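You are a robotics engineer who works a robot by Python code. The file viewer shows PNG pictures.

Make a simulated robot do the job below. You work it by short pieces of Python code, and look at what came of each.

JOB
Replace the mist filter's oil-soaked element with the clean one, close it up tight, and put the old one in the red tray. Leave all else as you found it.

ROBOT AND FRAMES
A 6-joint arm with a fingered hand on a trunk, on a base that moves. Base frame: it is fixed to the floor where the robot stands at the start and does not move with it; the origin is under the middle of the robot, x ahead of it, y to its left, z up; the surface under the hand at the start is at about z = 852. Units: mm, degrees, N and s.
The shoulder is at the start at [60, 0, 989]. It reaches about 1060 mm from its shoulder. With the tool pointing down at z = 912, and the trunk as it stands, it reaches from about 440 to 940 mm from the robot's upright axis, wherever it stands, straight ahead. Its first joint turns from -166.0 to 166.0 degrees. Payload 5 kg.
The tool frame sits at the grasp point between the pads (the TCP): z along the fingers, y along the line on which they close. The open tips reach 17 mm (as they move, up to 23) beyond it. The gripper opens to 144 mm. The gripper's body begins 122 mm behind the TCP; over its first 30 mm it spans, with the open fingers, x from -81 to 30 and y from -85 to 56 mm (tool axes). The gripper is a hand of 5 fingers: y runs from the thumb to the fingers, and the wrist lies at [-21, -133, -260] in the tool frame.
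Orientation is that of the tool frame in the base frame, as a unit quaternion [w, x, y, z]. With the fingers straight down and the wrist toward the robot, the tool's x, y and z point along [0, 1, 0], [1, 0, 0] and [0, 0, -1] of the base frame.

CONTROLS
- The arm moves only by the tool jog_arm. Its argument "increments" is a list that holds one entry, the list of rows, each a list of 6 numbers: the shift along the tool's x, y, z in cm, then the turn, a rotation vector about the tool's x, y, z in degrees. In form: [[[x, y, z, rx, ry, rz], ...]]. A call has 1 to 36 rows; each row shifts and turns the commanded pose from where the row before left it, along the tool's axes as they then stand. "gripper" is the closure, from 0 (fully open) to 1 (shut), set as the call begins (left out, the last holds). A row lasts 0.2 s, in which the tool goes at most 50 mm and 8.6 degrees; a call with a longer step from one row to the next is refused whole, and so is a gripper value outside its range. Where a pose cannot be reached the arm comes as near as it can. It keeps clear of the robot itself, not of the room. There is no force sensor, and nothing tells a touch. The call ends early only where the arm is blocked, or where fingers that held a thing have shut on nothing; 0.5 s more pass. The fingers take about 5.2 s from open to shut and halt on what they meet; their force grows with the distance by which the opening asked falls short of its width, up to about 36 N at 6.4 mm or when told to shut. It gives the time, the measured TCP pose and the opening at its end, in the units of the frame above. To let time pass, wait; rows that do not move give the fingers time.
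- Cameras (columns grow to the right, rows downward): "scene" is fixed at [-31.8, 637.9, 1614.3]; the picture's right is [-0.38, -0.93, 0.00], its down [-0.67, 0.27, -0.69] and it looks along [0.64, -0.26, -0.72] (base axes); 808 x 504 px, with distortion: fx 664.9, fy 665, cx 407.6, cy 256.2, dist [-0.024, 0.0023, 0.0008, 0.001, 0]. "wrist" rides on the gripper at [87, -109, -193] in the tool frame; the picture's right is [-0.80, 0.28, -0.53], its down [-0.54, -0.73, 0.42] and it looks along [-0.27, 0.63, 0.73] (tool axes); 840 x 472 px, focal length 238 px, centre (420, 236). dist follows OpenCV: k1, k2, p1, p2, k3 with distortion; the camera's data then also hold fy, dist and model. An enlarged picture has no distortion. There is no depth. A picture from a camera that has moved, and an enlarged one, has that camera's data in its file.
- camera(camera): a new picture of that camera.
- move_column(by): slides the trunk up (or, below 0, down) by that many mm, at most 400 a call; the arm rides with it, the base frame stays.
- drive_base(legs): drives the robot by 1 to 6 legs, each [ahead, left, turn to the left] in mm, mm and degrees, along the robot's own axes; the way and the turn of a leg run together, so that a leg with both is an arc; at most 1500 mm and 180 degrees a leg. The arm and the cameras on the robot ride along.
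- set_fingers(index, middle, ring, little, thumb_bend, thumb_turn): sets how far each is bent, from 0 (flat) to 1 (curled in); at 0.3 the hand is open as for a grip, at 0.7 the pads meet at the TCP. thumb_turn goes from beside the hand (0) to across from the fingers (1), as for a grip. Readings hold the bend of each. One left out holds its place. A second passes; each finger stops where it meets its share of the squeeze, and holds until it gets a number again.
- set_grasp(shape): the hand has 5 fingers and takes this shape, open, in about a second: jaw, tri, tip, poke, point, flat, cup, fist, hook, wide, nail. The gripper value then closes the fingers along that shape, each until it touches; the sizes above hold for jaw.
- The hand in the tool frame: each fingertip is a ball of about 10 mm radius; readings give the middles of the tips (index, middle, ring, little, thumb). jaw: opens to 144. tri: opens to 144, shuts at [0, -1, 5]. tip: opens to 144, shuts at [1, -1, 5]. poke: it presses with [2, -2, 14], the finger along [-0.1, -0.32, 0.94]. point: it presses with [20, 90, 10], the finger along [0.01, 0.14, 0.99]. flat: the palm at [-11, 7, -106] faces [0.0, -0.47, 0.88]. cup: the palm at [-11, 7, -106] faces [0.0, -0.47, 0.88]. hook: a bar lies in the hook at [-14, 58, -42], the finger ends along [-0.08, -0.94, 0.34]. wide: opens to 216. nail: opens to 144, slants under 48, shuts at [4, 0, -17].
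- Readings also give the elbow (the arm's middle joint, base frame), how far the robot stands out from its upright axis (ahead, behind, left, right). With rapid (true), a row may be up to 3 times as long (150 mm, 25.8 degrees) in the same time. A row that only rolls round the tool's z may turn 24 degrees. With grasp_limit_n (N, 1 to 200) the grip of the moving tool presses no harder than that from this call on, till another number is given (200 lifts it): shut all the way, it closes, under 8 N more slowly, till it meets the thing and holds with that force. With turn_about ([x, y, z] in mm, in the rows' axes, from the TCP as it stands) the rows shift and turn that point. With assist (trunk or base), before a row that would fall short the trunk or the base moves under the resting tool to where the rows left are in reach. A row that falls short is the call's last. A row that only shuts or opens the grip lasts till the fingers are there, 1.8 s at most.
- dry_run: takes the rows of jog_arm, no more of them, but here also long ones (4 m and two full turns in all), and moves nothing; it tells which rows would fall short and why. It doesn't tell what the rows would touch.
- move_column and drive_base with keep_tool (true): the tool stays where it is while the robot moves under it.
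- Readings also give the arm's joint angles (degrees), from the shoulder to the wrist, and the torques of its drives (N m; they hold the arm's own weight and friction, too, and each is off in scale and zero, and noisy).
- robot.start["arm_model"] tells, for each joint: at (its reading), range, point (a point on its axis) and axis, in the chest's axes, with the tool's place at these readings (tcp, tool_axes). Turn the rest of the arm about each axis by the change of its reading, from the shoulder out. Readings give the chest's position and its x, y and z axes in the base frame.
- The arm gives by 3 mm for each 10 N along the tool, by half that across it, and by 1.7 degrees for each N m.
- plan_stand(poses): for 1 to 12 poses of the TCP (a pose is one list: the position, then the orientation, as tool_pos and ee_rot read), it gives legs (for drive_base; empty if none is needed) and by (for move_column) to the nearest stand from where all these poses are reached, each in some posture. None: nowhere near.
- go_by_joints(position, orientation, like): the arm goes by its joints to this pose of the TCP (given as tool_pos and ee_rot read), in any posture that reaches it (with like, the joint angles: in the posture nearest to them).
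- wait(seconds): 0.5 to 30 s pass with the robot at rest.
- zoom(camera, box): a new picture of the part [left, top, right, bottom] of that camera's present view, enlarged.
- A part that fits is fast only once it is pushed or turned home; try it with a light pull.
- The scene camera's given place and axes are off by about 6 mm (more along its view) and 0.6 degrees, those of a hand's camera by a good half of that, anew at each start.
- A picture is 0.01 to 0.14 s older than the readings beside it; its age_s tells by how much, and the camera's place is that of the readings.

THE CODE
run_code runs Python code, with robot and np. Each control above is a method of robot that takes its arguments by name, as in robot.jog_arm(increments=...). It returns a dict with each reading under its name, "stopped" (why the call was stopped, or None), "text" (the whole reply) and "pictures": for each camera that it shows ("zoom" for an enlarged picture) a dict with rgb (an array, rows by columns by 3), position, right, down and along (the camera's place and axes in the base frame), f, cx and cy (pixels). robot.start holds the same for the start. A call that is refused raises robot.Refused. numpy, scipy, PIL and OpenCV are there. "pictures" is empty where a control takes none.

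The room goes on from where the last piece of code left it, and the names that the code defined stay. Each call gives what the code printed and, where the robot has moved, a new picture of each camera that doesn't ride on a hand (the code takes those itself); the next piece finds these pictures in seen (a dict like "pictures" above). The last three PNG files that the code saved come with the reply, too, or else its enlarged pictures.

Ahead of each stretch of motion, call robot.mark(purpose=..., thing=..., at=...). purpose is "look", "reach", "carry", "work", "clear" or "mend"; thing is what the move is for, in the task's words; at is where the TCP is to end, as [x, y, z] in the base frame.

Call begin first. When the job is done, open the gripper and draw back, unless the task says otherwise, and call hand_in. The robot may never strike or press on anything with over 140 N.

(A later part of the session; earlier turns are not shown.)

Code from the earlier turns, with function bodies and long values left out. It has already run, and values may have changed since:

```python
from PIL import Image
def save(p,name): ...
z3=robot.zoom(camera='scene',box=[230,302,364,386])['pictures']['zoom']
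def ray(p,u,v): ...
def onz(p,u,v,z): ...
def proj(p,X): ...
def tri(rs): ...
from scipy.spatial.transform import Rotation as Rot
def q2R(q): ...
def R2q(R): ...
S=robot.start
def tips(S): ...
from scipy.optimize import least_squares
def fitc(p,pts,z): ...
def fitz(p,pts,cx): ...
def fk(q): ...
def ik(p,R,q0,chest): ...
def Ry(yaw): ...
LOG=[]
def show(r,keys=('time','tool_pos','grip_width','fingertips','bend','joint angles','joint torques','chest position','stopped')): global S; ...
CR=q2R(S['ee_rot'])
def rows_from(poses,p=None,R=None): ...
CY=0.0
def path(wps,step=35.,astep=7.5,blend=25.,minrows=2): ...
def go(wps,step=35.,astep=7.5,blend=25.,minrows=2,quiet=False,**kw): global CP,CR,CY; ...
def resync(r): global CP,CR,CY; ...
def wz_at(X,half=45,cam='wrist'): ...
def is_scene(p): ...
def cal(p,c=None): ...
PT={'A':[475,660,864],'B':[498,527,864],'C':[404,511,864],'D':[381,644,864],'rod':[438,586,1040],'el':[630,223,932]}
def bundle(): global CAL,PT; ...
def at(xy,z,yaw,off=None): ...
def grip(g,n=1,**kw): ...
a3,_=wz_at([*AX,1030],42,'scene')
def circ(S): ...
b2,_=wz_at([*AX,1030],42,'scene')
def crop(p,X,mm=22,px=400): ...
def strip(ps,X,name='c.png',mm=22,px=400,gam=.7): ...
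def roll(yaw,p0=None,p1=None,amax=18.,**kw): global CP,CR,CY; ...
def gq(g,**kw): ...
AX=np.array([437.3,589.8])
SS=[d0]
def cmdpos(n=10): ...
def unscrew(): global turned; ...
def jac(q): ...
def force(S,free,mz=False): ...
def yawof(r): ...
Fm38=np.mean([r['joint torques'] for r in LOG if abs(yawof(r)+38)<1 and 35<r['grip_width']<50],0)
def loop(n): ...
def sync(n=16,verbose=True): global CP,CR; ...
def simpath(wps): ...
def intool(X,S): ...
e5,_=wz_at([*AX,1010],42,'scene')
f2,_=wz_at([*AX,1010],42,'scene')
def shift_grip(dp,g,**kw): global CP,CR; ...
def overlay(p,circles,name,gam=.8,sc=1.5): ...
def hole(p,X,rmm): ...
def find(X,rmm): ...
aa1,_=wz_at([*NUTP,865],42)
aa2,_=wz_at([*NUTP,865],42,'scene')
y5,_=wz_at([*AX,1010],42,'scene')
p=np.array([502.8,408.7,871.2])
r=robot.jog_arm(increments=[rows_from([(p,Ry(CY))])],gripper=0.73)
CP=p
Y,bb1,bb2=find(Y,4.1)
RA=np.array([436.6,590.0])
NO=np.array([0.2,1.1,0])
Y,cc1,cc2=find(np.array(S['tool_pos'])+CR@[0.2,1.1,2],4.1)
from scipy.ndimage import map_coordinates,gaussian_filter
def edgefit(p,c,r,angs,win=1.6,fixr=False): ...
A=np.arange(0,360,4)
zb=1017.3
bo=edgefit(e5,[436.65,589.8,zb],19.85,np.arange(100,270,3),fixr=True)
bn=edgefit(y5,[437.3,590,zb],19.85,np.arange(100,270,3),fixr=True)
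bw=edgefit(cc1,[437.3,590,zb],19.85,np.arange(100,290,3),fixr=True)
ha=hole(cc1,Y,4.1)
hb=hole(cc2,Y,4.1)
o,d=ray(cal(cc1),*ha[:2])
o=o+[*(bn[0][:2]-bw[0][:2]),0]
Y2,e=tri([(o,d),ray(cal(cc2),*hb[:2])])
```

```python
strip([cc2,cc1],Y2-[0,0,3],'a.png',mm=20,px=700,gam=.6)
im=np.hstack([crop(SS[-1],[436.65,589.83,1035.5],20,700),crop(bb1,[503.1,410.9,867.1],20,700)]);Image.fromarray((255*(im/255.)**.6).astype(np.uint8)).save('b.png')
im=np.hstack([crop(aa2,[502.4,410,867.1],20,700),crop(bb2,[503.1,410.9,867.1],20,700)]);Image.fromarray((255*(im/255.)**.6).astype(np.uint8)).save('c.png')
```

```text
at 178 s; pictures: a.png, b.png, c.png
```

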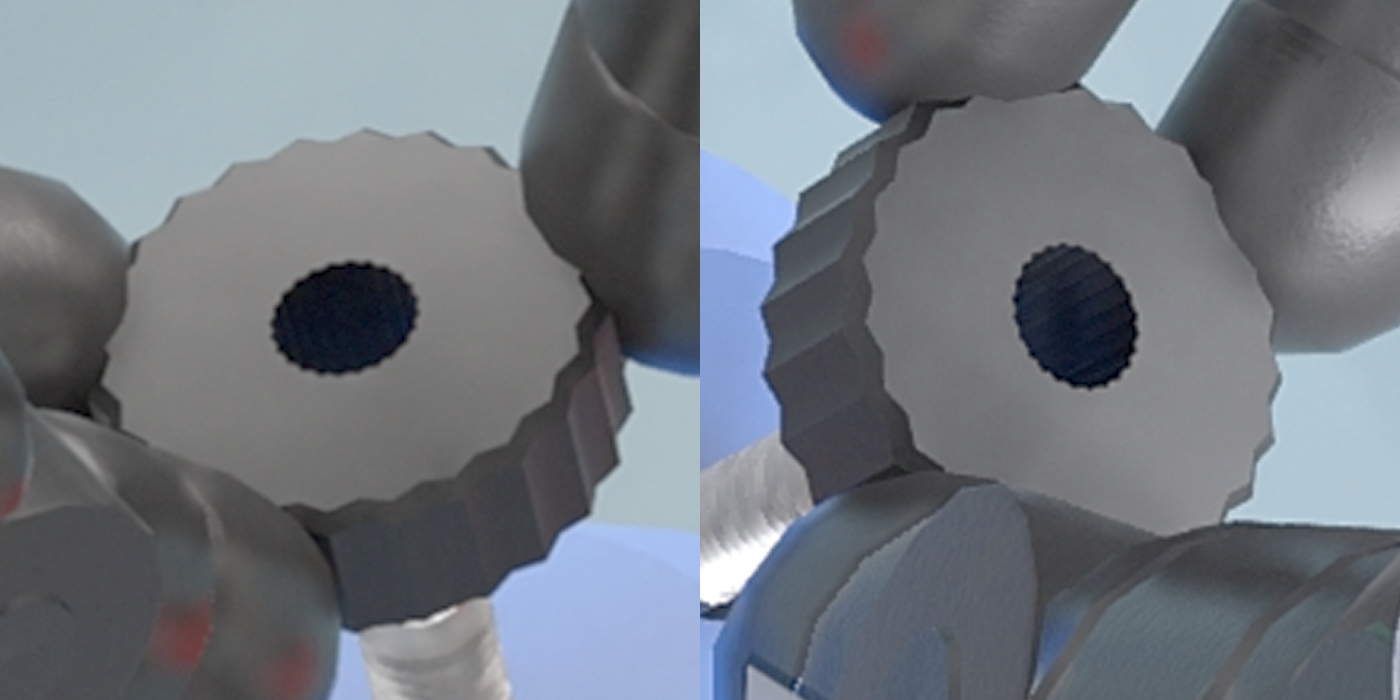

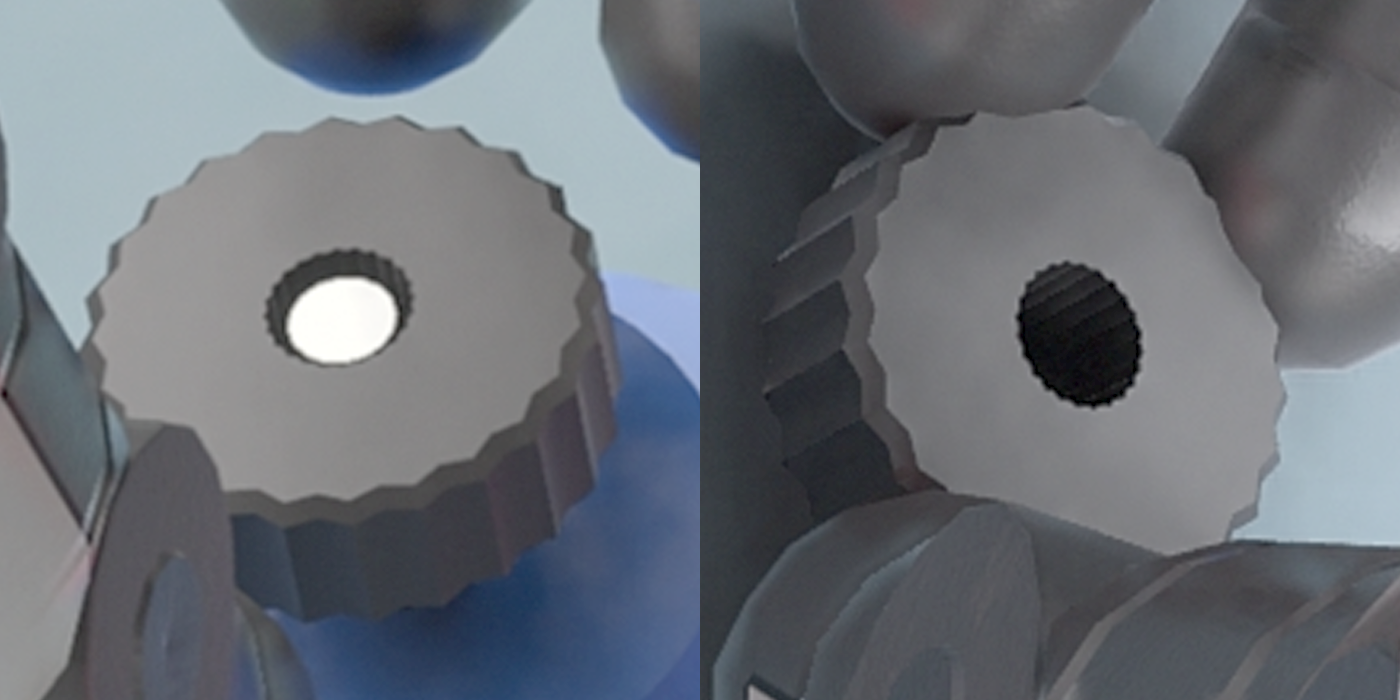

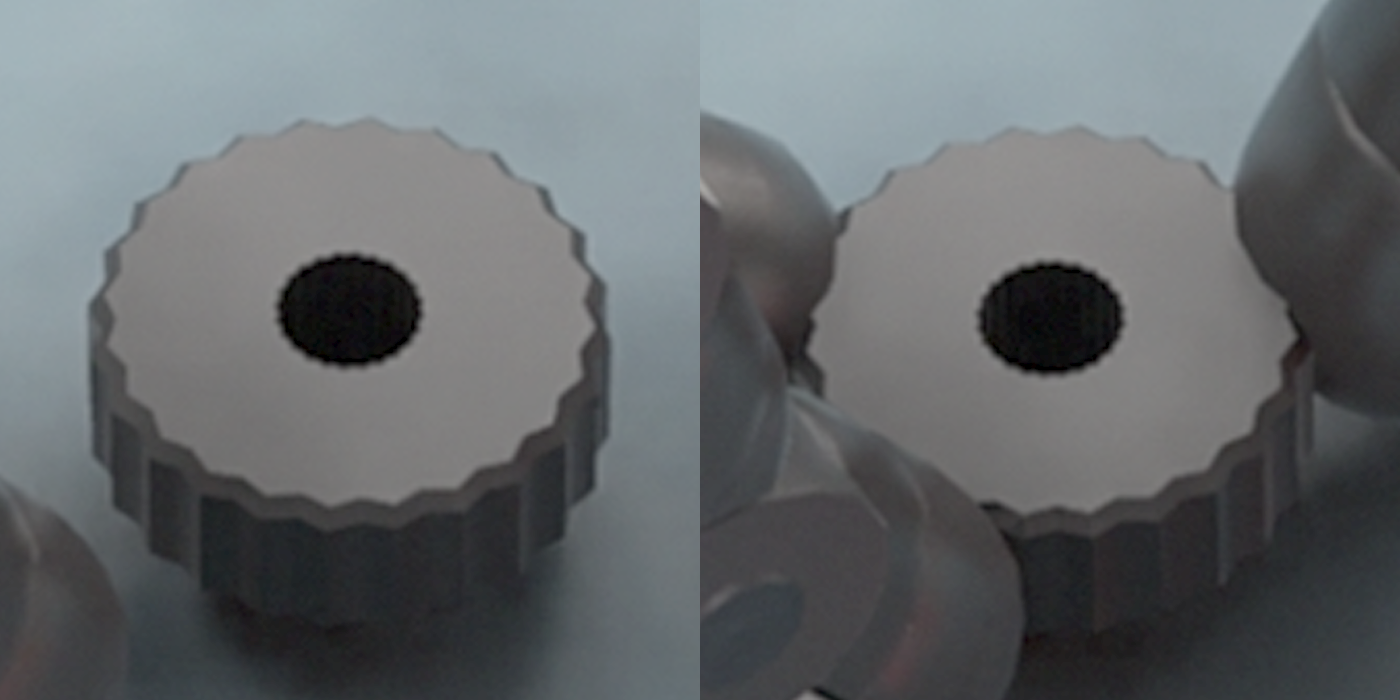

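```python
def star(x,r1,r2,dz=0,nper=3):
    a=np.radians(x[5])+np.arange(49)*np.pi/24;r=np.where(np.arange(49)%2,r2,r1)
    V=np.c_[r*np.cos(a),r*np.sin(a),np.full(49,dz)]
    t=(np.arange(nper)+.5)/nper;P=(V[:-1,None]*(1-t)[None,:,None]+V[1:,None]*t[None,:,None]).reshape(-1,3)
    R=Rot.from_rotvec(np.radians([-x[4],x[3],0])).as_matrix()   # x[3], x[4]: lean of the axis toward +x, +y
    Nn=P*[1,1,0];Nn/=np.linalg.norm(Nn,axis=1)[:,None]
    return P@R.T+x[:3],Nn@R.T
def nutfit(p,X0,r1=14.15,r2=13.5,freer=False,name=None):
    q=cal(p);im=gaussian_filter(np.sqrt(np.asarray(p['rgb']).astype(float)),(.7,.7,0));best=None
    h=hole(p,X0,4.1);X0=onz(q,*h[:2],X0[2])
    def edges(x,r1,r2,win):
        P,Nn=star(x,r1,r2);s=np.linspace(-win,win,25);Q=P[:,None]+s[None,:,None]*Nn[:,None];uv=proj(q,Q)
        g=sum(np.gradient(map_coordinates(im[...,k],[uv[...,1],uv[...,0]],order=1),axis=1)**2 for k in range(3))
        k=g.argmax(1);ok=(k>1)&(k<23);return uv[np.arange(len(k)),k],ok
    for ph in range(0,15,3):
      for t0 in ((0,0),(3,2)):
        y=np.array([*t0,ph,r1,r2,0,0.])
        mk=lambda y:np.r_[X0+[y[5],y[6],0],y[:3]]
        for win in (.9,.7,.5,.5,.4):
            uv,ok=edges(mk(y),y[3],y[4],win)
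            def f(y):
                P,Nn=star(mk(y),y[3],y[4]);a=proj(q,P);T=(a.reshape(48,3,2)[:,2]-a.reshape(48,3,2)[:,0]).repeat(3,0);T/=np.linalg.norm(T,axis=1)[:,None]
                dd=a-uv;return np.r_[(dd[:,0]*T[:,1]-dd[:,1]*T[:,0])[ok],(y[3:5]-[r1,r2])*(0 if freer else 10),y[5:]*5]
            s=least_squares(f,y,loss='cauchy',f_scale=.4);y=s.x
        sc_=(np.abs(s.fun[:-4])<.4).sum()
        if best is None or sc_>best[0]:best=(sc_,y,mk(y))
    print('inliers',best[0],'lean x,y / phase / radii / shift',best[1]);return best[2]
nutfit(aa2,np.array([502.4,410,870.2]),freer=True);nutfit(aa1,np.array([502.4,410,870.2]),freer=True)
nutfit(bb2,np.array([503.1,410.9,870.1]),freer=True);nutfit(bb1,np.array([503.1,410.9,870.1]),freer=True)
nutfit(cc2,Y,freer=True);nutfit(cc1,Y,freer=True)
```

```text
inliers 88 lean x,y / phase / radii / shift [-0.24  0.78 17.56 14.14 13.41  0.14 -0.14]
inliers 94 lean x,y / phase / radii / shift [-0.65  0.25  2.83 14.02 13.32  0.07  0.08]
inliers 77 lean x,y / phase / radii / shift [ 0.5   1.62  1.05 14.13 13.48  0.13 -0.09]
inliers 72 lean x,y / phase / radii / shift [ 0.63  1.19  1.73 14.22 13.39  0.05  0.07]
inliers 72 lean x,y / phase / radii / shift [ 0.21  2.05 -3.87 14.04 13.31  0.08 -0.04]
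inliers 74 lean x,y / phase / radii / shift [ 0.25  1.69  4.13 13.26 14.05  0.02  0.06]
at 178 s; pictures: none, as the robot has not moved
```

```python
FN=np.array(S['joint torques']);NQ=CP[:2]+[0.9,-0.9]
go([((*NQ,1059),100),((*NQ,1049),100)],step=3.5,blend=2,quiet=True);F=force(S,FN);print(F)
Y3,dd1,dd2=find(np.array([436.6,590,S['tool_pos'][2]]),4.1)
if F[2]>-4 and S['tool_pos'][2]<1051:
    go([((*NQ,1037.5),100)],step=4,quiet=True);F=force(S,FN);print(F)
    dd1,_=wz_at([*AX,1030],42);dd2,_=wz_at([*AX,1030],42,'scene')
save(dd1,'a.png');save(dd2,'b.png');strip([SS[-1],dd2],[*AX,1034],px=500)
```

```text
ypr | [99.64  0.    0.  ] | time=180.0 | tool_pos=[437.4, 587.6, 1050.4] | grip_width=20.8 | joint torques=[1.16, -33.19, -1.87, -15.72, 1.58, 0.37, -0.19] | stopped=None
[-0.82 -1.26 -0.48]
hole [ 434.59  590.06 1052.17] off rod [-2.06  0.23] gap 0.2 [6.54 8.36] [6.4  8.42] in tool [ 2.36  2.9  -1.77]
ypr | [99.64 -0.11 -0.01] | time=181.2 | tool_pos=[437.3, 588.0, 1040.3] | grip_width=18.8 | joint torques=[1.07, -30.84, -1.97, -14.77, 1.05, -0.31, -0.26] | stopped=None
[ 0.82  0.37 -4.63]
at 181 s; pictures: scene, a.png, b.png, c.png
```

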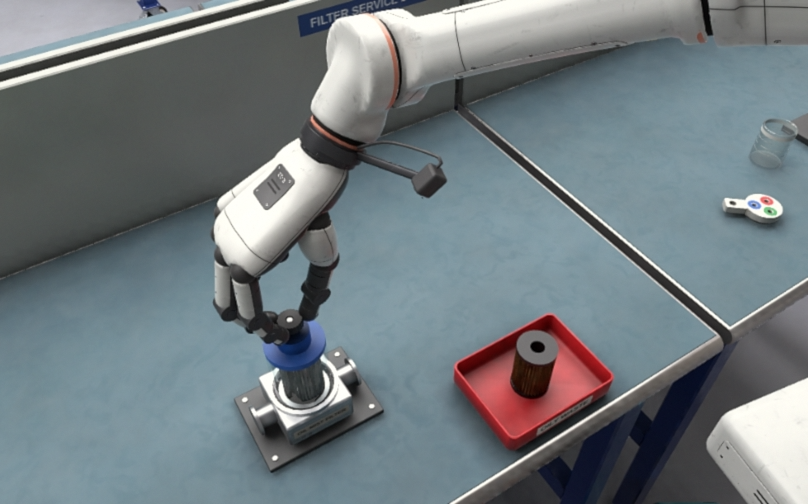

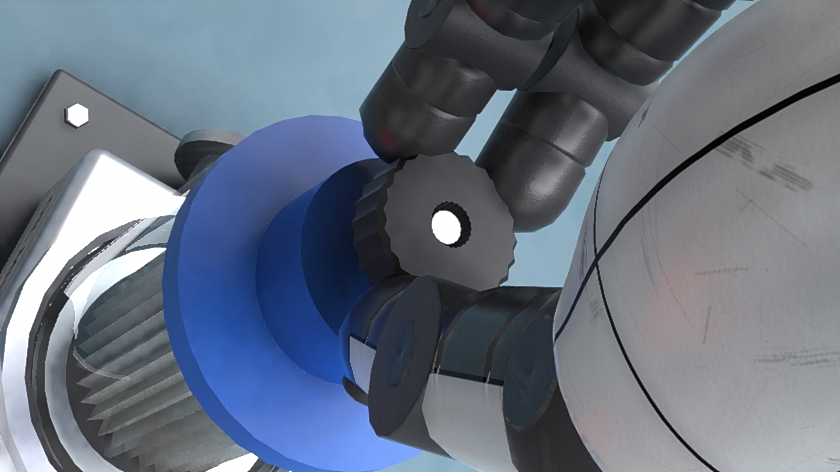

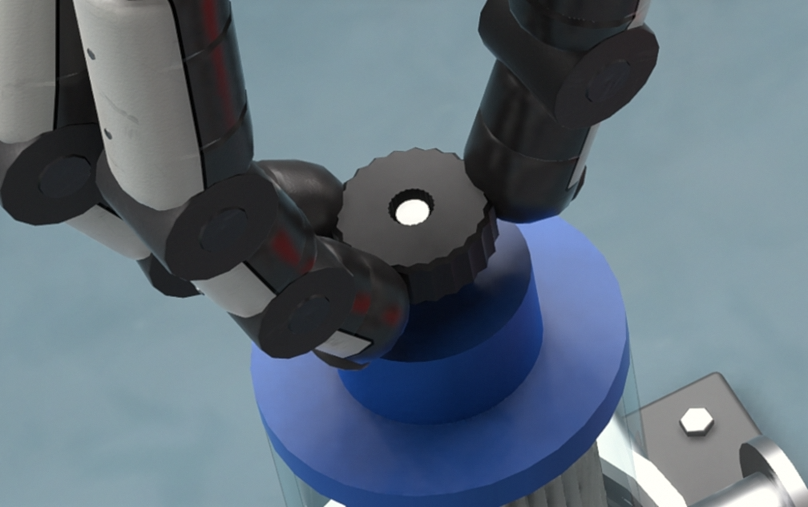

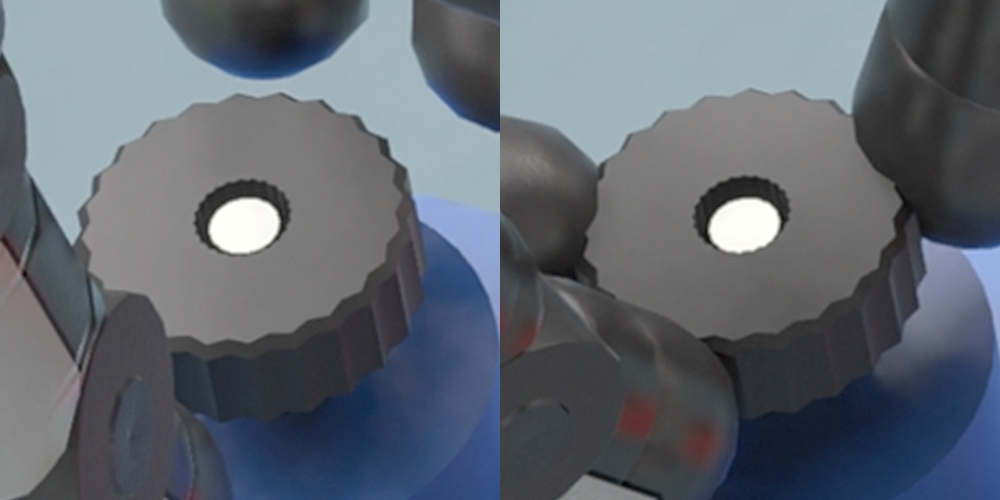

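```python
robot.mark(purpose='work',thing='knurled nut (screw on)',at=[*AX,1034])
NO=np.array([0.2,1.8,0])
wps=[at(AX,1037.5-0.6*k/9,100-138*k/9,NO) for k in range(1,10)]
go(wps,astep=8.3,blend=1,quiet=True);print(force(S,Fm38,True))
back=138
TS=[dd2,wz_at([*AX,1030],42,'scene')[0]]
def nutrise(p):
    """height of the nut over its place at the start, from its far outline in the scene picture"""
    def prof(p):
        c=crop(p,[436.65,589.83,1034],22,440).astype(float)
        return c
    q=cal(p);zs=np.arange(1033,1040.5,.05);im=gaussian_filter(np.asarray(p['rgb']).astype(float).sum(2),1.0);a=np.radians(np.arange(195,255,1.));val=[]
    for z in zs:
        uv=proj(q,np.c_[436.65+13.75*np.cos(a),589.83+13.75*np.sin(a),0*a+z]);val.append(map_coordinates(im,[uv[:,1],uv[:,0]],order=1).mean())
    g=gaussian_filter(np.gradient(val),4);return round(zs[g.argmax()]-1034,2)
print([nutrise(p) for p in [z3,a3,b2]+SS],[nutrise(p) for p in TS])
strip([dd2,TS[-1],SS[-1]],[*AX,1034])
```

```text
ypr | [-38.56  -0.1   -0.05] | time=185.5 | tool_pos=[436.0, 590.3, 1039.2] | grip_width=19.2 | joint torques=[1.95, -33.92, -1.77, -12.58, -2.13, 0.28, -0.19] | stopped=None
[-0.15 -2.28 -2.87 -0.13]
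[np.float64(1.35), np.float64(1.4), np.float64(1.65), np.float64(2.05), np.float64(2.6), np.float64(3.3), np.float64(3.9), np.float64(4.55), np.float64(5.25), np.float64(5.85)] [np.float64(6.45), np.float64(5.9)]
at 185 s; pictures: scene, c.png
```

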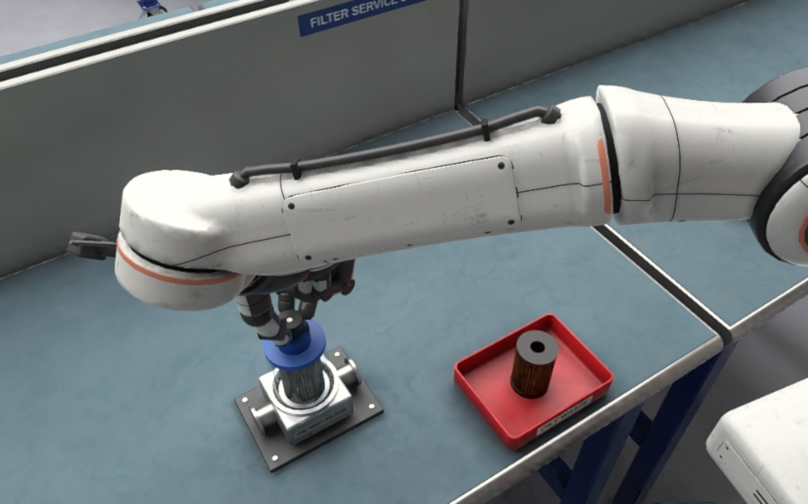

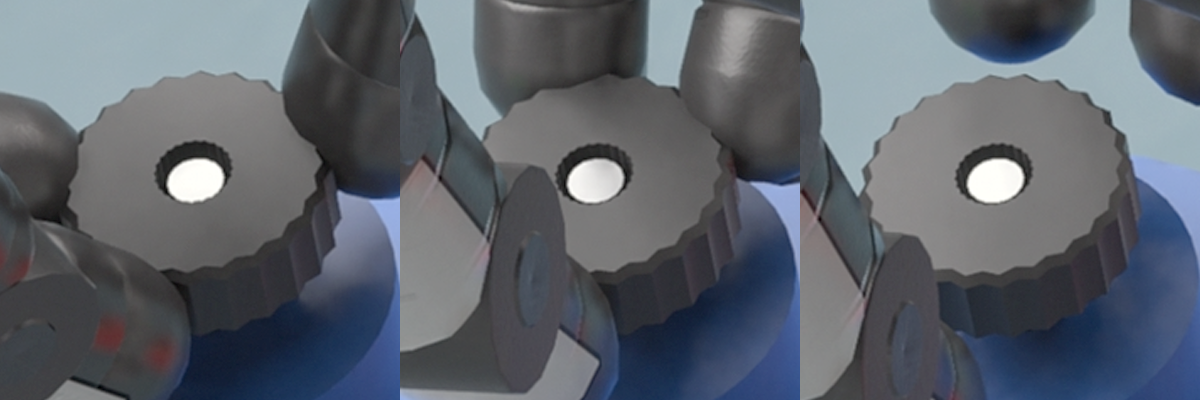

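```python
sync(30)
print(robot.dry_run(increments=[rows_from([([*AX,1039],Ry(y)) for y in (-40,55,150)])])['text'][:40])
rise=nutrise(TS[-1])-1.37;FREE=[]
def screw(lim=20,to=-40):
    global rise,back
    z=1034.3+rise
    gq(0.72);FREE.append(S['joint torques']);roll(150,[*AX,z])
    gq(1.0,grasp_limit_n=lim)
    roll(to,[*AX,z-.6],[*AX,z-.9],amax=14);back+=150-to
    TS.append(wz_at([*AX,1030],42,'scene')[0]);old=rise;rise=nutrise(TS[-1])-1.37
    print('>> back',back,'rise',round(rise,2),'F',force(S,Fm38,True),'tips z',tips(S)[[0,1,4],2]-rise)
    return old-rise
for k in range(3):
    if screw()<0.4 or S['stopped']:break
strip(TS[-3:],[*AX,1034])
```

```text
sync d [0.09 0.19 1.33] [-0.    0.06 -0.21] rms 0.95
every row is in reach
fingertips at the 
ypr | [-38.3    0.05  -0.1 ] | time=187.2 | tool_pos=[435.3, 590.7, 1038.0] | grip_width=39.6 | joint torques=[1.3, -35.34, -1.65, -14.38, -2.54, -0.36, -0.19] | stopped=None
ypr | [149.75  -0.38  -0.48] | time=190.9 | tool_pos=[437.3, 589.4, 1039.3] | grip_width=39.6 | joint torques=[-0.62, -37.66, -1.65, -13.96, 2.16, 1.86, -0.14] | stopped=None
ypr | [149.84   0.     0.  ] | time=192.6 | tool_pos=[436.7, 590.6, 1038.2] | grip_width=17.7 | joint torques=[-0.67, -38.77, -2.26, -15.08, 2.32, 1.5, -0.23] | stopped=None
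ypr | [-40.71   0.06   0.15] | time=196.6 | tool_pos=[437.2, 591.6, 1037.5] | grip_width=17.7 | joint torques=[1.93, -36.99, -1.76, -13.49, -2.92, 0.27, -0.34] | stopped=None
>> back 328 rise 3.88 F [-0.56 -4.25  1.88  0.08] tips z [1027.44 1029.07 1030.25]
ypr | [-40.2    0.15  -0.06] | time=198.1 | tool_pos=[436.7, 590.1, 1037.1] | grip_width=41.4 | joint torques=[0.64, -36.16, -2.05, -14.39, -2.53, -0.41, -0.25] | stopped=None
ypr | [150.    -0.14  -0.21] | time=201.9 | tool_pos=[438.2, 590.2, 1037.7] | grip_width=41.5 | joint torques=[0.55, -37.75, -1.77, -15.12, 1.99, 1.88, -0.13] | stopped=None
ypr | [149.9   -0.2   -0.11] | time=203.6 | tool_pos=[438.4, 589.9, 1037.6] | grip_width=21.3 | joint torques=[-0.53, -38.78, -2.09, -14.98, 2.32, 2.04, -0.08] | stopped=None
ypr | [-39.95  -0.19   0.42] | time=207.5 | tool_pos=[437.9, 591.3, 1037.2] | grip_width=21.1 | joint torques=[-0.1, -36.65, -1.19, -14.85, -2.22, 0.25, -0.34] | stopped=None
>> back 518 rise 3.18 F [-2.44 -1.25  1.85  0.04] tips z [1028.58 1028.99 1030.26]
ypr | [-39.69  -0.1    0.21] | time=209.0 | tool_pos=[435.6, 589.9, 1037.5] | grip_width=40.1 | joint torques=[0.24, -36.33, -1.58, -14.68, -2.48, -0.28, -0.18] | stopped=None
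ypr | [149.59  -0.28  -0.43] | time=212.8 | tool_pos=[437.0, 589.9, 1037.4] | grip_width=39.8 | joint torques=[0.14, -38.18, -1.08, -15.06, 2.06, 1.94, -0.13] | stopped=None
ypr | [149.59  -0.3   -0.17] | time=214.3 | tool_pos=[437.4, 589.2, 1036.7] | grip_width=20.5 | joint torques=[-0.09, -38.75, -1.79, -15.08, 2.16, 1.83, -0.14] | stopped=None
ypr | [-40.2    0.01   0.26] | time=218.3 | tool_pos=[436.8, 589.7, 1035.1] | grip_width=19.7 | joint torques=[1.48, -37.77, -2.0, -14.89, -2.91, 0.15, -0.25] | stopped=None
>> back 708 rise 2.53 F [-0.76 -2.76  3.27  0.  ] tips z [1027.23 1027.02 1029.18]
at 218 s; pictures: scene, c.png
```

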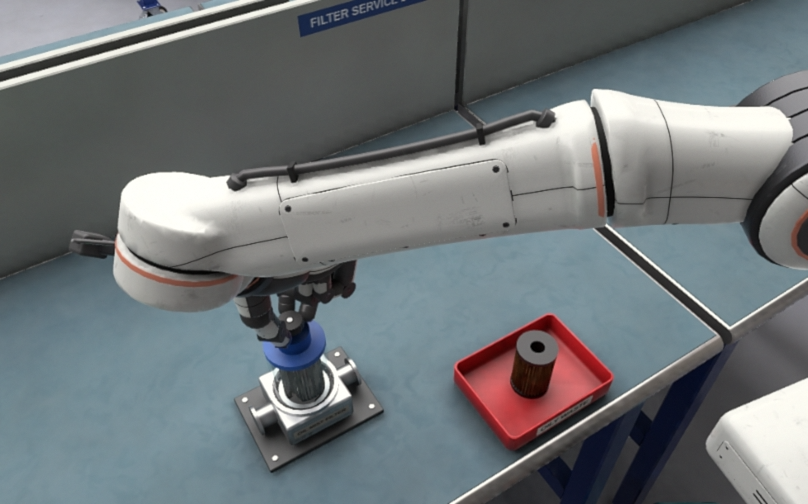

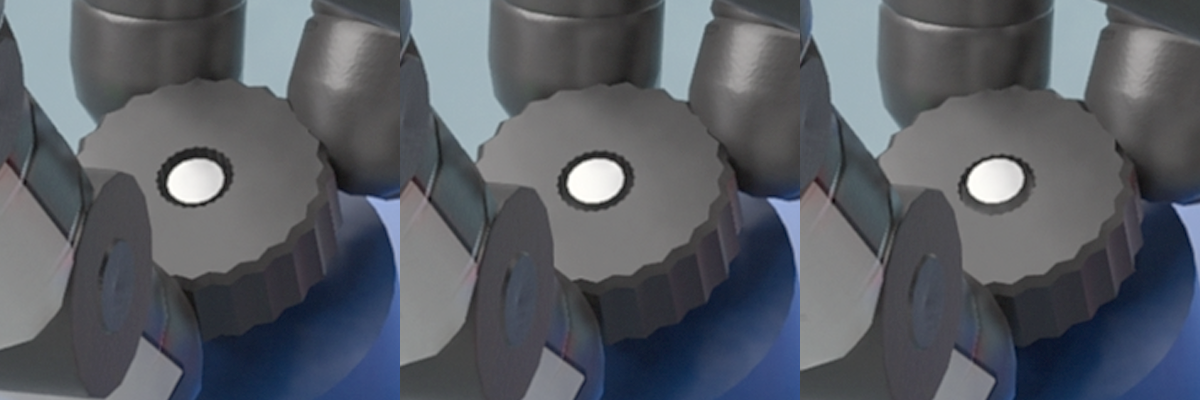

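```python
for k in range(3):
    if screw()<0.4 or S['stopped']:break
strip(TS[-2:]+[a3],[*AX,1034])
```

```text
ypr | [-40.2    0.21   0.1 ] | time=219.8 | tool_pos=[436.5, 590.0, 1036.2] | grip_width=40.5 | joint torques=[1.39, -36.01, -1.42, -14.31, -2.49, -0.39, -0.16] | stopped=None
ypr | [149.84   0.11  -0.2 ] | time=223.5 | tool_pos=[437.7, 590.6, 1037.4] | grip_width=40.5 | joint torques=[0.09, -37.92, -2.19, -14.94, 2.11, 1.89, -0.12] | stopped=None
ypr | [149.75   0.26   0.01] | time=225.0 | tool_pos=[437.2, 590.1, 1036.9] | grip_width=23.4 | joint torques=[1.07, -39.57, -1.92, -15.24, 2.32, 1.71, -0.19] | stopped=None
ypr | [-40.46  -0.19   0.42] | time=228.9 | tool_pos=[437.2, 591.4, 1036.7] | grip_width=20.6 | joint torques=[0.83, -37.39, -2.04, -14.49, -2.86, 0.13, -0.24] | stopped=None
>> back 898 rise 1.93 F [-0.95 -2.29  2.69  0.01] tips z [1027.93 1029.95 1030.4 ]
ypr | [-40.2   0.    0. ] | time=230.4 | tool_pos=[436.9, 590.3, 1036.2] | grip_width=41.1 | joint torques=[0.1, -35.76, -1.64, -14.78, -2.58, -0.3, -0.19] | stopped=None
ypr | [149.75  -0.08  -0.31] | time=234.2 | tool_pos=[437.4, 590.0, 1036.0] | grip_width=41.1 | joint torques=[0.56, -38.01, -1.71, -14.83, 2.06, 1.91, -0.07] | stopped=None
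ypr | [149.59  -0.04  -0.16] | time=235.9 | tool_pos=[435.8, 589.7, 1034.8] | grip_width=20.6 | joint torques=[1.18, -38.09, -2.56, -15.76, 2.0, 1.56, -0.3] | stopped=None
ypr | [-40.31  -0.14   0.57] | time=239.8 | tool_pos=[438.4, 591.2, 1035.1] | grip_width=18.5 | joint torques=[1.11, -35.85, -2.49, -13.53, -2.26, 1.31, -0.5] | stopped=None
>> back 1088 rise 1.18 F [-3.75 -6.37  2.02 -0.02] tips z [1027.99 1028.14 1030.28]
ypr | [-40.1   -0.1    0.21] | time=241.3 | tool_pos=[436.0, 589.6, 1035.1] | grip_width=39.7 | joint torques=[0.65, -36.5, -2.23, -13.79, -2.48, -0.37, -0.18] | stopped=None
ypr | [149.59   0.01  -0.26] | time=245.2 | tool_pos=[438.3, 590.6, 1035.7] | grip_width=39.7 | joint torques=[1.0, -38.2, -2.59, -15.04, 1.96, 1.88, -0.14] | stopped=None
ypr | [149.75  -0.08  -0.31] | time=247.1 | tool_pos=[437.8, 589.5, 1034.6] | grip_width=22.1 | joint torques=[1.28, -38.47, -1.77, -15.18, 2.03, 1.78, -0.13] | stopped=None
ypr | [-40.2    0.01   0.26] | time=251.0 | tool_pos=[436.8, 590.3, 1035.5] | grip_width=22.1 | joint torques=[2.42, -38.02, -1.97, -14.94, -3.12, 0.12, -0.13] | stopped=None
>> back 1278 rise 0.53 F [ 0.2  -3.1   3.43 -0.11] tips z [1030.02 1030.21 1030.97]
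at 251 s; pictures: scene, c.png
```

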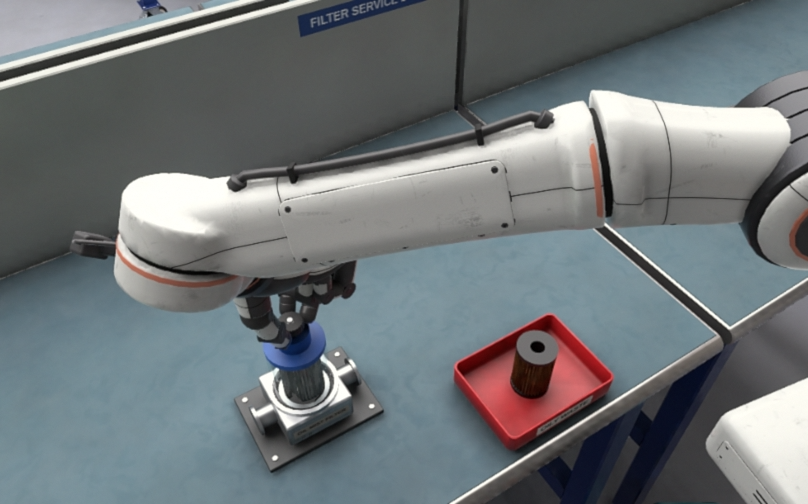

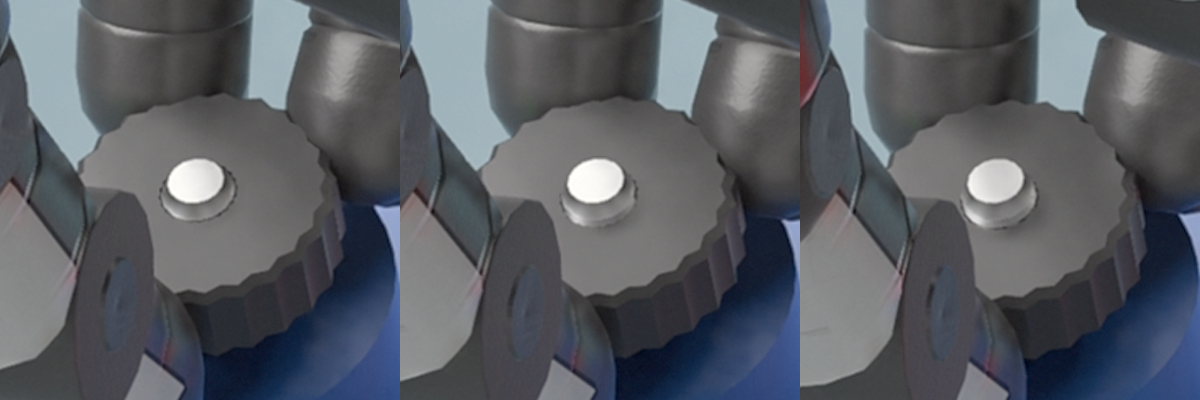

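```python
def phase(p,rise):
    q=cal(p);im=gaussian_filter(np.asarray(p['rgb']).astype(float).sum(2),.7);a=np.radians(np.arange(180,255,.25));z=1034+1.37+rise
    uv=proj(q,np.c_[436.65+13.75*np.cos(a),589.83+13.75*np.sin(a),0*a+z]);v=map_coordinates(im,[uv[:,1],uv[:,0]],order=1)
    v=v-np.polyval(np.polyfit(a,v,2),a);return round(np.degrees(np.angle((v*np.exp(24j*a)).sum()))/24%15,1)
print('phases',[phase(p,nutrise(p)-1.37) for p in [z3,a3,b2]+SS],[phase(p,nutrise(p)-1.37) for p in TS])
robot.mark(purpose='work',thing='knurled nut (tighten)',at=[*AX,1034])
def look():
    global rise
    TS.append(wz_at([*AX,1030],42,'scene')[0]);rise=nutrise(TS[-1])-1.37
    print('>> yaw',CY,'rise',round(rise,2),'phase',phase(TS[-1],rise),'F',force(S,Fm38,True),'tips',S['fingertips'][:2],S['fingertips'][4])
gq(0.72);roll(150,[*AX,1034.6])
gq(1.0,grasp_limit_n=30)
roll(-20,[*AX,1034.0],None,amax=12);look()
roll(-30,amax=6);look()
ee1,_=wz_at([*AX,1030],42);save(ee1,'a.png')
strip(TS[-2:]+[a3],[*AX,1034])
```

```text
phases [np.float64(9.0), np.float64(8.8), np.float64(1.0), np.float64(12.8), np.float64(2.8), np.float64(9.5), np.float64(14.9), np.float64(6.0), np.float64(12.8), np.float64(1.4)] [np.float64(11.4), np.float64(7.7), np.float64(12.9), np.float64(14.8), np.float64(5.7), np.float64(11.7), np.float64(2.1), np.float64(5.6)]
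ypr | [-39.95   0.1    0.05] | time=252.5 | tool_pos=[437.0, 590.0, 1034.3] | grip_width=41.2 | joint torques=[0.22, -35.56, -2.23, -14.07, -2.49, -0.21, -0.16] | stopped=None
ypr | [149.85  -0.08  -0.31] | time=256.4 | tool_pos=[437.0, 590.4, 1034.1] | grip_width=41.4 | joint torques=[0.73, -38.07, -2.47, -15.2, 2.06, 1.91, -0.11] | stopped=None
ypr | [149.85  -0.04  -0.16] | time=259.0 | tool_pos=[436.8, 589.8, 1033.8] | grip_width=20.7 | joint torques=[0.2, -39.09, -2.43, -15.54, 2.5, 2.07, -0.24] | stopped=None
ypr | [-20.2    0.02   0.57] | time=262.8 | tool_pos=[436.2, 592.0, 1033.6] | grip_width=19.5 | joint torques=[0.29, -35.04, -2.14, -13.87, -2.09, 0.38, -0.4] | stopped=None
>> yaw -20 rise -0.07 phase 1.6 F [-2.2  -2.1  -0.1   0.05] tips [[12.3, 19.1, 5.7], [-13.3, 18.4, 4.5]] [0.6, -22.9, 4.4]
ypr | [-30.26  -0.23   0.4 ] | time=263.8 | tool_pos=[436.3, 591.7, 1033.5] | grip_width=19.6 | joint torques=[1.27, -34.96, -2.6, -12.43, -2.28, 1.24, -0.46] | stopped=None
>> yaw -30 rise -0.02 phase 7.0 F [-2.76 -6.08  0.35 -0.04] tips [[12.3, 19.1, 5.7], [-13.3, 18.4, 4.5]] [0.6, -22.9, 4.4]
at 264 s; pictures: scene, a.png, c.png
```

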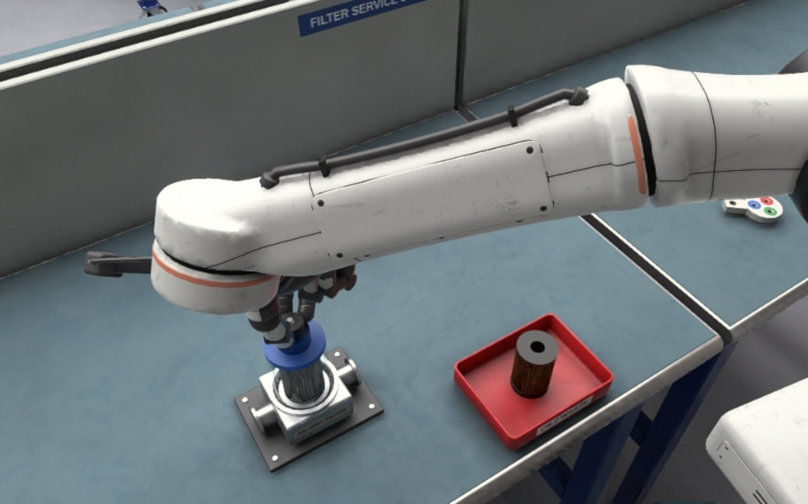

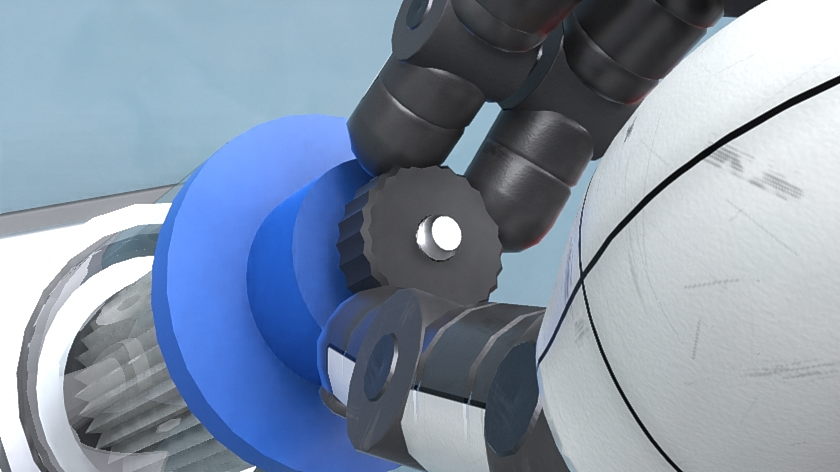

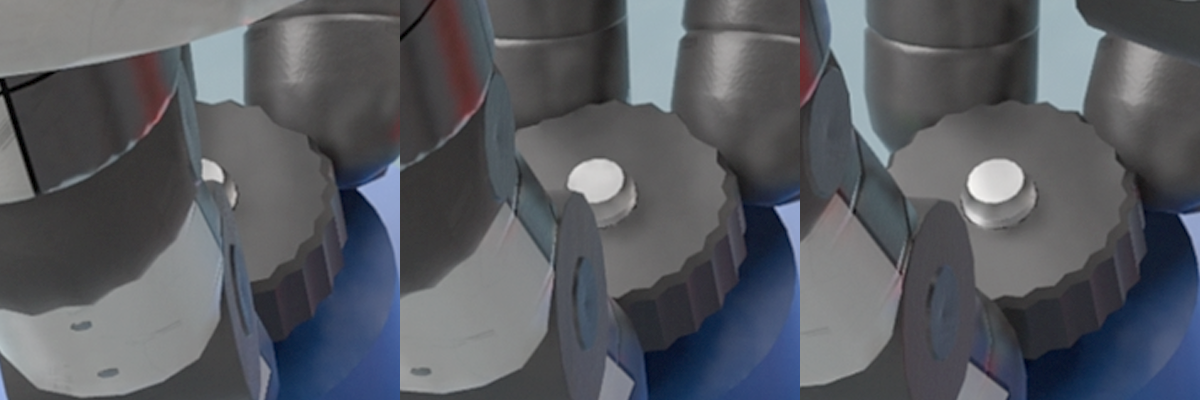

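```python
roll(-41,amax=6);look()
ee2,_=wz_at([*AX,1030],42);save(ee2,'a.png')
strip(TS[-2:]+[a3],[*AX,1034])
```

```text
ypr | [-40.97   0.06   0.15] | time=264.8 | tool_pos=[437.7, 591.5, 1033.9] | grip_width=19.7 | joint torques=[0.14, -36.96, -1.79, -13.67, -2.51, 1.36, -0.45] | stopped=None
>> yaw -41 rise -0.07 phase 13.8 F [-4.35 -6.3   3.74 -0.04] tips [[13.2, 17.7, 5.2], [-13.3, 18.4, 4.5]] [0.0, -21.7, 4.2]
at 265 s; pictures: scene, a.png, c.png
```

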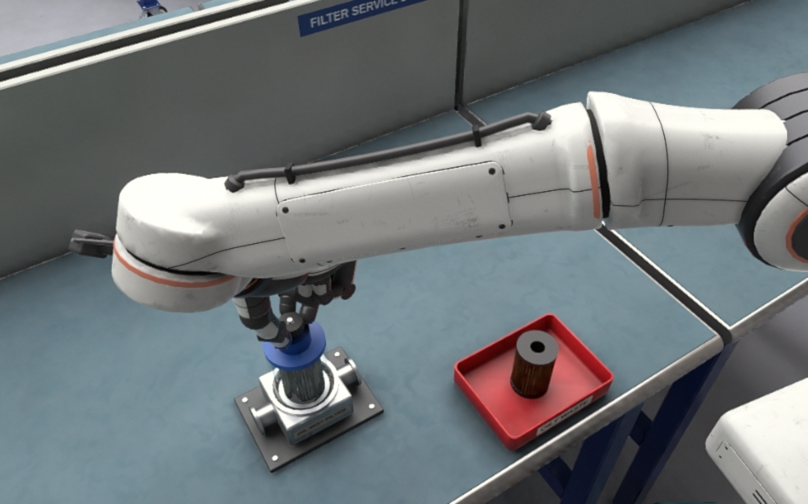

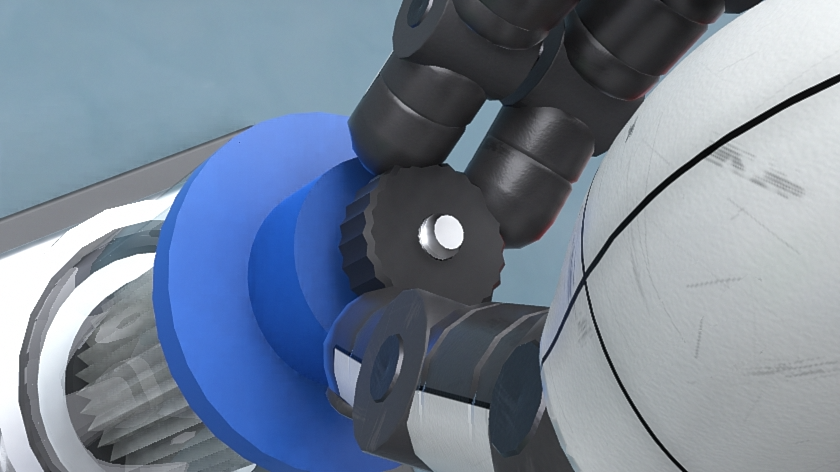

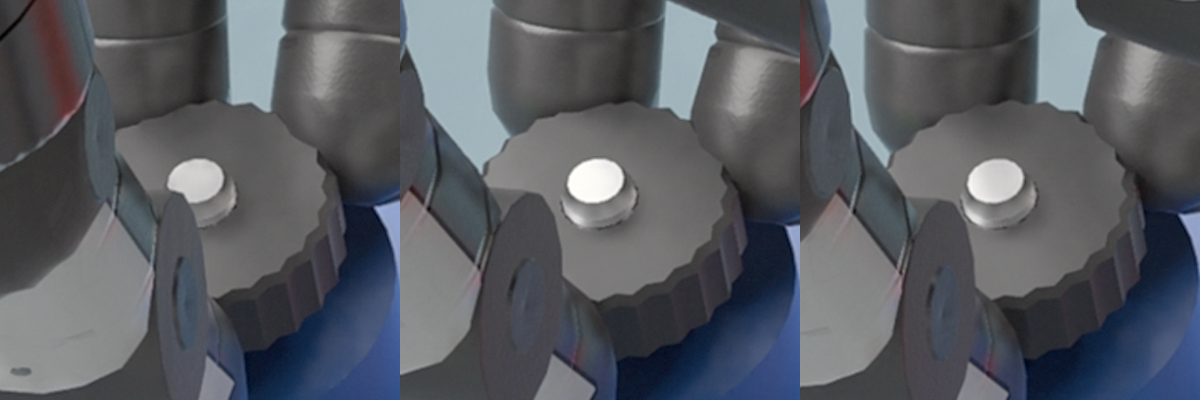

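```python
def phase2(p,a0=165,a1=225):
    q=cal(p);im=gaussian_filter(np.asarray(p['rgb']).astype(float).sum(2),.7);a=np.radians(np.arange(a0,a1,.25));z=1035.3
    uv=proj(q,np.c_[436.65+13.75*np.cos(a),589.83+13.75*np.sin(a),0*a+z]);v=map_coordinates(im,[uv[:,1],uv[:,0]],order=1)
    v=v-np.polyval(np.polyfit(a,v,2),a);return round(np.degrees(np.angle((v*np.exp(24j*a)).sum()))/24%15,1)
def look2():
    TS.append(wz_at([*AX,1030],42,'scene')[0]);ph=phase2(TS[-1],CY+80,CY+140)
    print('>> yaw',CY,'phase',ph,'F',force(S,F80,True),'tips',S['fingertips'][:2],S['fingertips'][4]);return ph
gq(0.72);roll(85,[437.0,589.8,1034.3]);F80=np.array(S['joint torques']);look2()
gq(1.0,grasp_limit_n=30);ph=look2()
for y in (74,63,52):
    roll(y,amax=6);p2_=look2();mv=(ph-p2_+2)%15-2;ph=p2_;print('nut moved',round(mv,1))
    if mv<2.5:break
ee3,_=wz_at([*AX,1030],42);save(ee3,'a.png');strip(TS[-3:],[*AX,1034])
```

```text
ypr | [-40.97  -0.1    0.21] | time=267.1 | tool_pos=[436.1, 590.6, 1032.5] | grip_width=40.9 | joint torques=[0.65, -36.46, -2.86, -13.94, -2.44, -0.38, -0.15] | stopped=None
ypr | [84.96 -0.12 -0.22] | time=269.9 | tool_pos=[437.1, 589.4, 1034.1] | grip_width=40.9 | joint torques=[0.88, -30.62, -2.26, -15.84, 1.18, -0.39, -0.16] | stopped=None
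>> yaw 85 phase 14.1 F [0. 0. 0. 0.] tips [[11.9, 30.0, 6.0], [-13.4, 30.1, 6.2]] [0.1, -32.8, 3.8]
ypr | [84.84 -0.12 -0.11] | time=271.6 | tool_pos=[436.4, 589.6, 1033.2] | grip_width=20.7 | joint torques=[1.35, -32.02, -1.99, -15.93, 0.85, -0.39, -0.15] | stopped=None
>> yaw 85 phase 14.0 F [ 0.05 -2.22  1.86 -0.  ] tips [[13.7, 17.5, 5.3], [-12.7, 18.9, 6.4]] [0.6, -22.8, 4.2]
ypr | [74.13 -0.11  0.02] | time=272.7 | tool_pos=[436.3, 589.3, 1033.1] | grip_width=19.5 | joint torques=[3.01, -30.18, -1.73, -14.85, 0.12, -1.24, -0.24] | stopped=None
>> yaw 74 phase 8.0 F [ 3.64 -1.85 -1.78 -0.1 ] tips [[13.7, 17.5, 5.3], [-11.8, 18.6, 6.0]] [0.3, -22.6, 3.6]
nut moved 6.0
ypr | [63.04 -0.47 -0.  ] | time=273.8 | tool_pos=[435.9, 589.6, 1033.1] | grip_width=19.1 | joint torques=[4.84, -30.07, -1.87, -15.38, -0.43, -1.63, -0.36] | stopped=None
>> yaw 63 phase 1.0 F [ 7.05 -1.79 -2.16 -0.05] tips [[13.7, 17.5, 5.3], [-11.7, 19.5, 6.0]] [-1.0, -21.4, 2.5]
nut moved 7.0
ypr | [52.44 -0.29  0.22] | time=275.0 | tool_pos=[435.6, 591.3, 1034.0] | grip_width=18.3 | joint torques=[2.64, -29.97, -2.01, -15.46, -0.63, -1.45, -0.16] | stopped=None
>> yaw 52 phase 6.7 F [ 6.65  1.55 -2.99  0.08] tips [[13.7, 17.5, 5.3], [-13.3, 19.1, 5.5]] [-1.0, -21.4, 2.5]
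nut moved 9.3
at 275 s; pictures: scene, a.png, c.png
```

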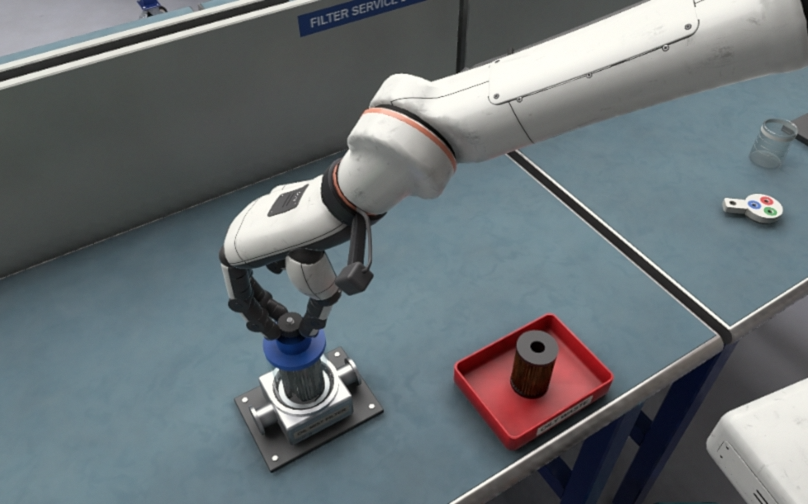

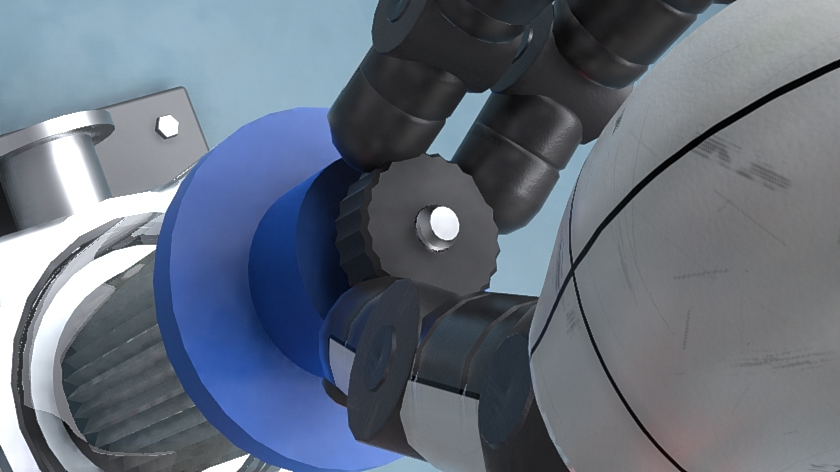

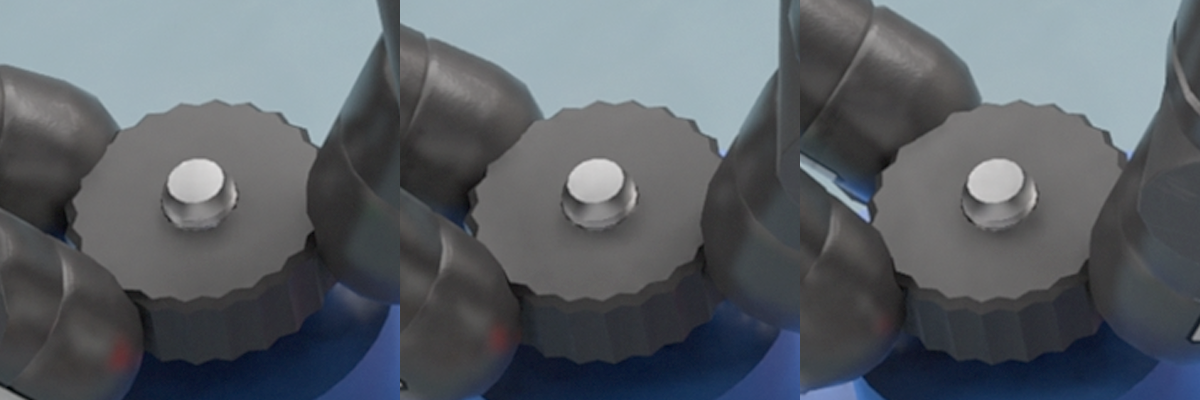

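```python
def rise2(p,a0,a1):
    q=cal(p);zs=np.arange(1033,1040.5,.01);im=gaussian_filter(np.asarray(p['rgb']).astype(float).sum(2),1.0);a=np.radians(np.arange(a0,a1,.5))
    val=[map_coordinates(im,proj(q,np.c_[436.65+13.75*np.cos(a),589.83+13.75*np.sin(a),0*a+z]).T[::-1],order=1).mean() for z in zs]
    g=np.abs(gaussian_filter(np.gradient(val),25));return round(zs[g.argmax()]-1034,2)
print('near edge',[rise2(p,165,210) for p in [z3,b2]+TS[-5:]])
print('far edge',[rise2(p,-30,0) for p in [z3,b2]+TS[-5:]])
print('flange',[edgefit(p,[437,590,998],35.6,np.arange(150,230,2),fixr=True)[0][:2] for p in [z3,e5,y5]+TS[-5:]])
strip([b2,TS[-4],TS[-1]],[*AX,1012],mm=42,px=480)
for r in LOG[-12:]: print(round(yawof(r),1),r['grip_width'],r['joint torques'])
```

```text
near edge [np.float64(1.26), np.float64(1.6), np.float64(1.26), np.float64(1.2), np.float64(1.18), np.float64(1.17), np.float64(1.13)]
far edge [np.float64(1.23), np.float64(1.28), np.float64(0.96), np.float64(0.91), np.float64(0.94), np.float64(0.87), np.float64(0.99)]
flange [array([436.52, 589.8 ]), array([436.47, 589.9 ]), array([437.28, 590.01]), array([437.34, 589.9 ]), array([437.31, 589.94]), array([437.3 , 589.92]), array([437.28, 589.95]), array([437.26, 589.97])]
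-39.9 41.2 [0.22, -35.56, -2.23, -14.07, -2.49, -0.21, -0.16]
149.8 41.4 [0.73, -38.07, -2.47, -15.2, 2.06, 1.91, -0.11]
149.8 20.7 [0.2, -39.09, -2.43, -15.54, 2.5, 2.07, -0.24]
-20.2 19.5 [0.29, -35.04, -2.14, -13.87, -2.09, 0.38, -0.4]
-30.3 19.6 [1.27, -34.96, -2.6, -12.43, -2.28, 1.24, -0.46]
-41.0 19.7 [0.14, -36.96, -1.79, -13.67, -2.51, 1.36, -0.45]
-41.0 40.9 [0.65, -36.46, -2.86, -13.94, -2.44, -0.38, -0.15]
85.0 40.9 [0.88, -30.62, -2.26, -15.84, 1.18, -0.39, -0.16]
84.8 20.7 [1.35, -32.02, -1.99, -15.93, 0.85, -0.39, -0.15]
74.1 19.5 [3.01, -30.18, -1.73, -14.85, 0.12, -1.24, -0.24]
63.0 19.1 [4.84, -30.07, -1.87, -15.38, -0.43, -1.63, -0.36]
52.4 18.3 [2.64, -29.97, -2.01, -15.46, -0.63, -1.45, -0.16]
at 275 s; pictures: c.png
```

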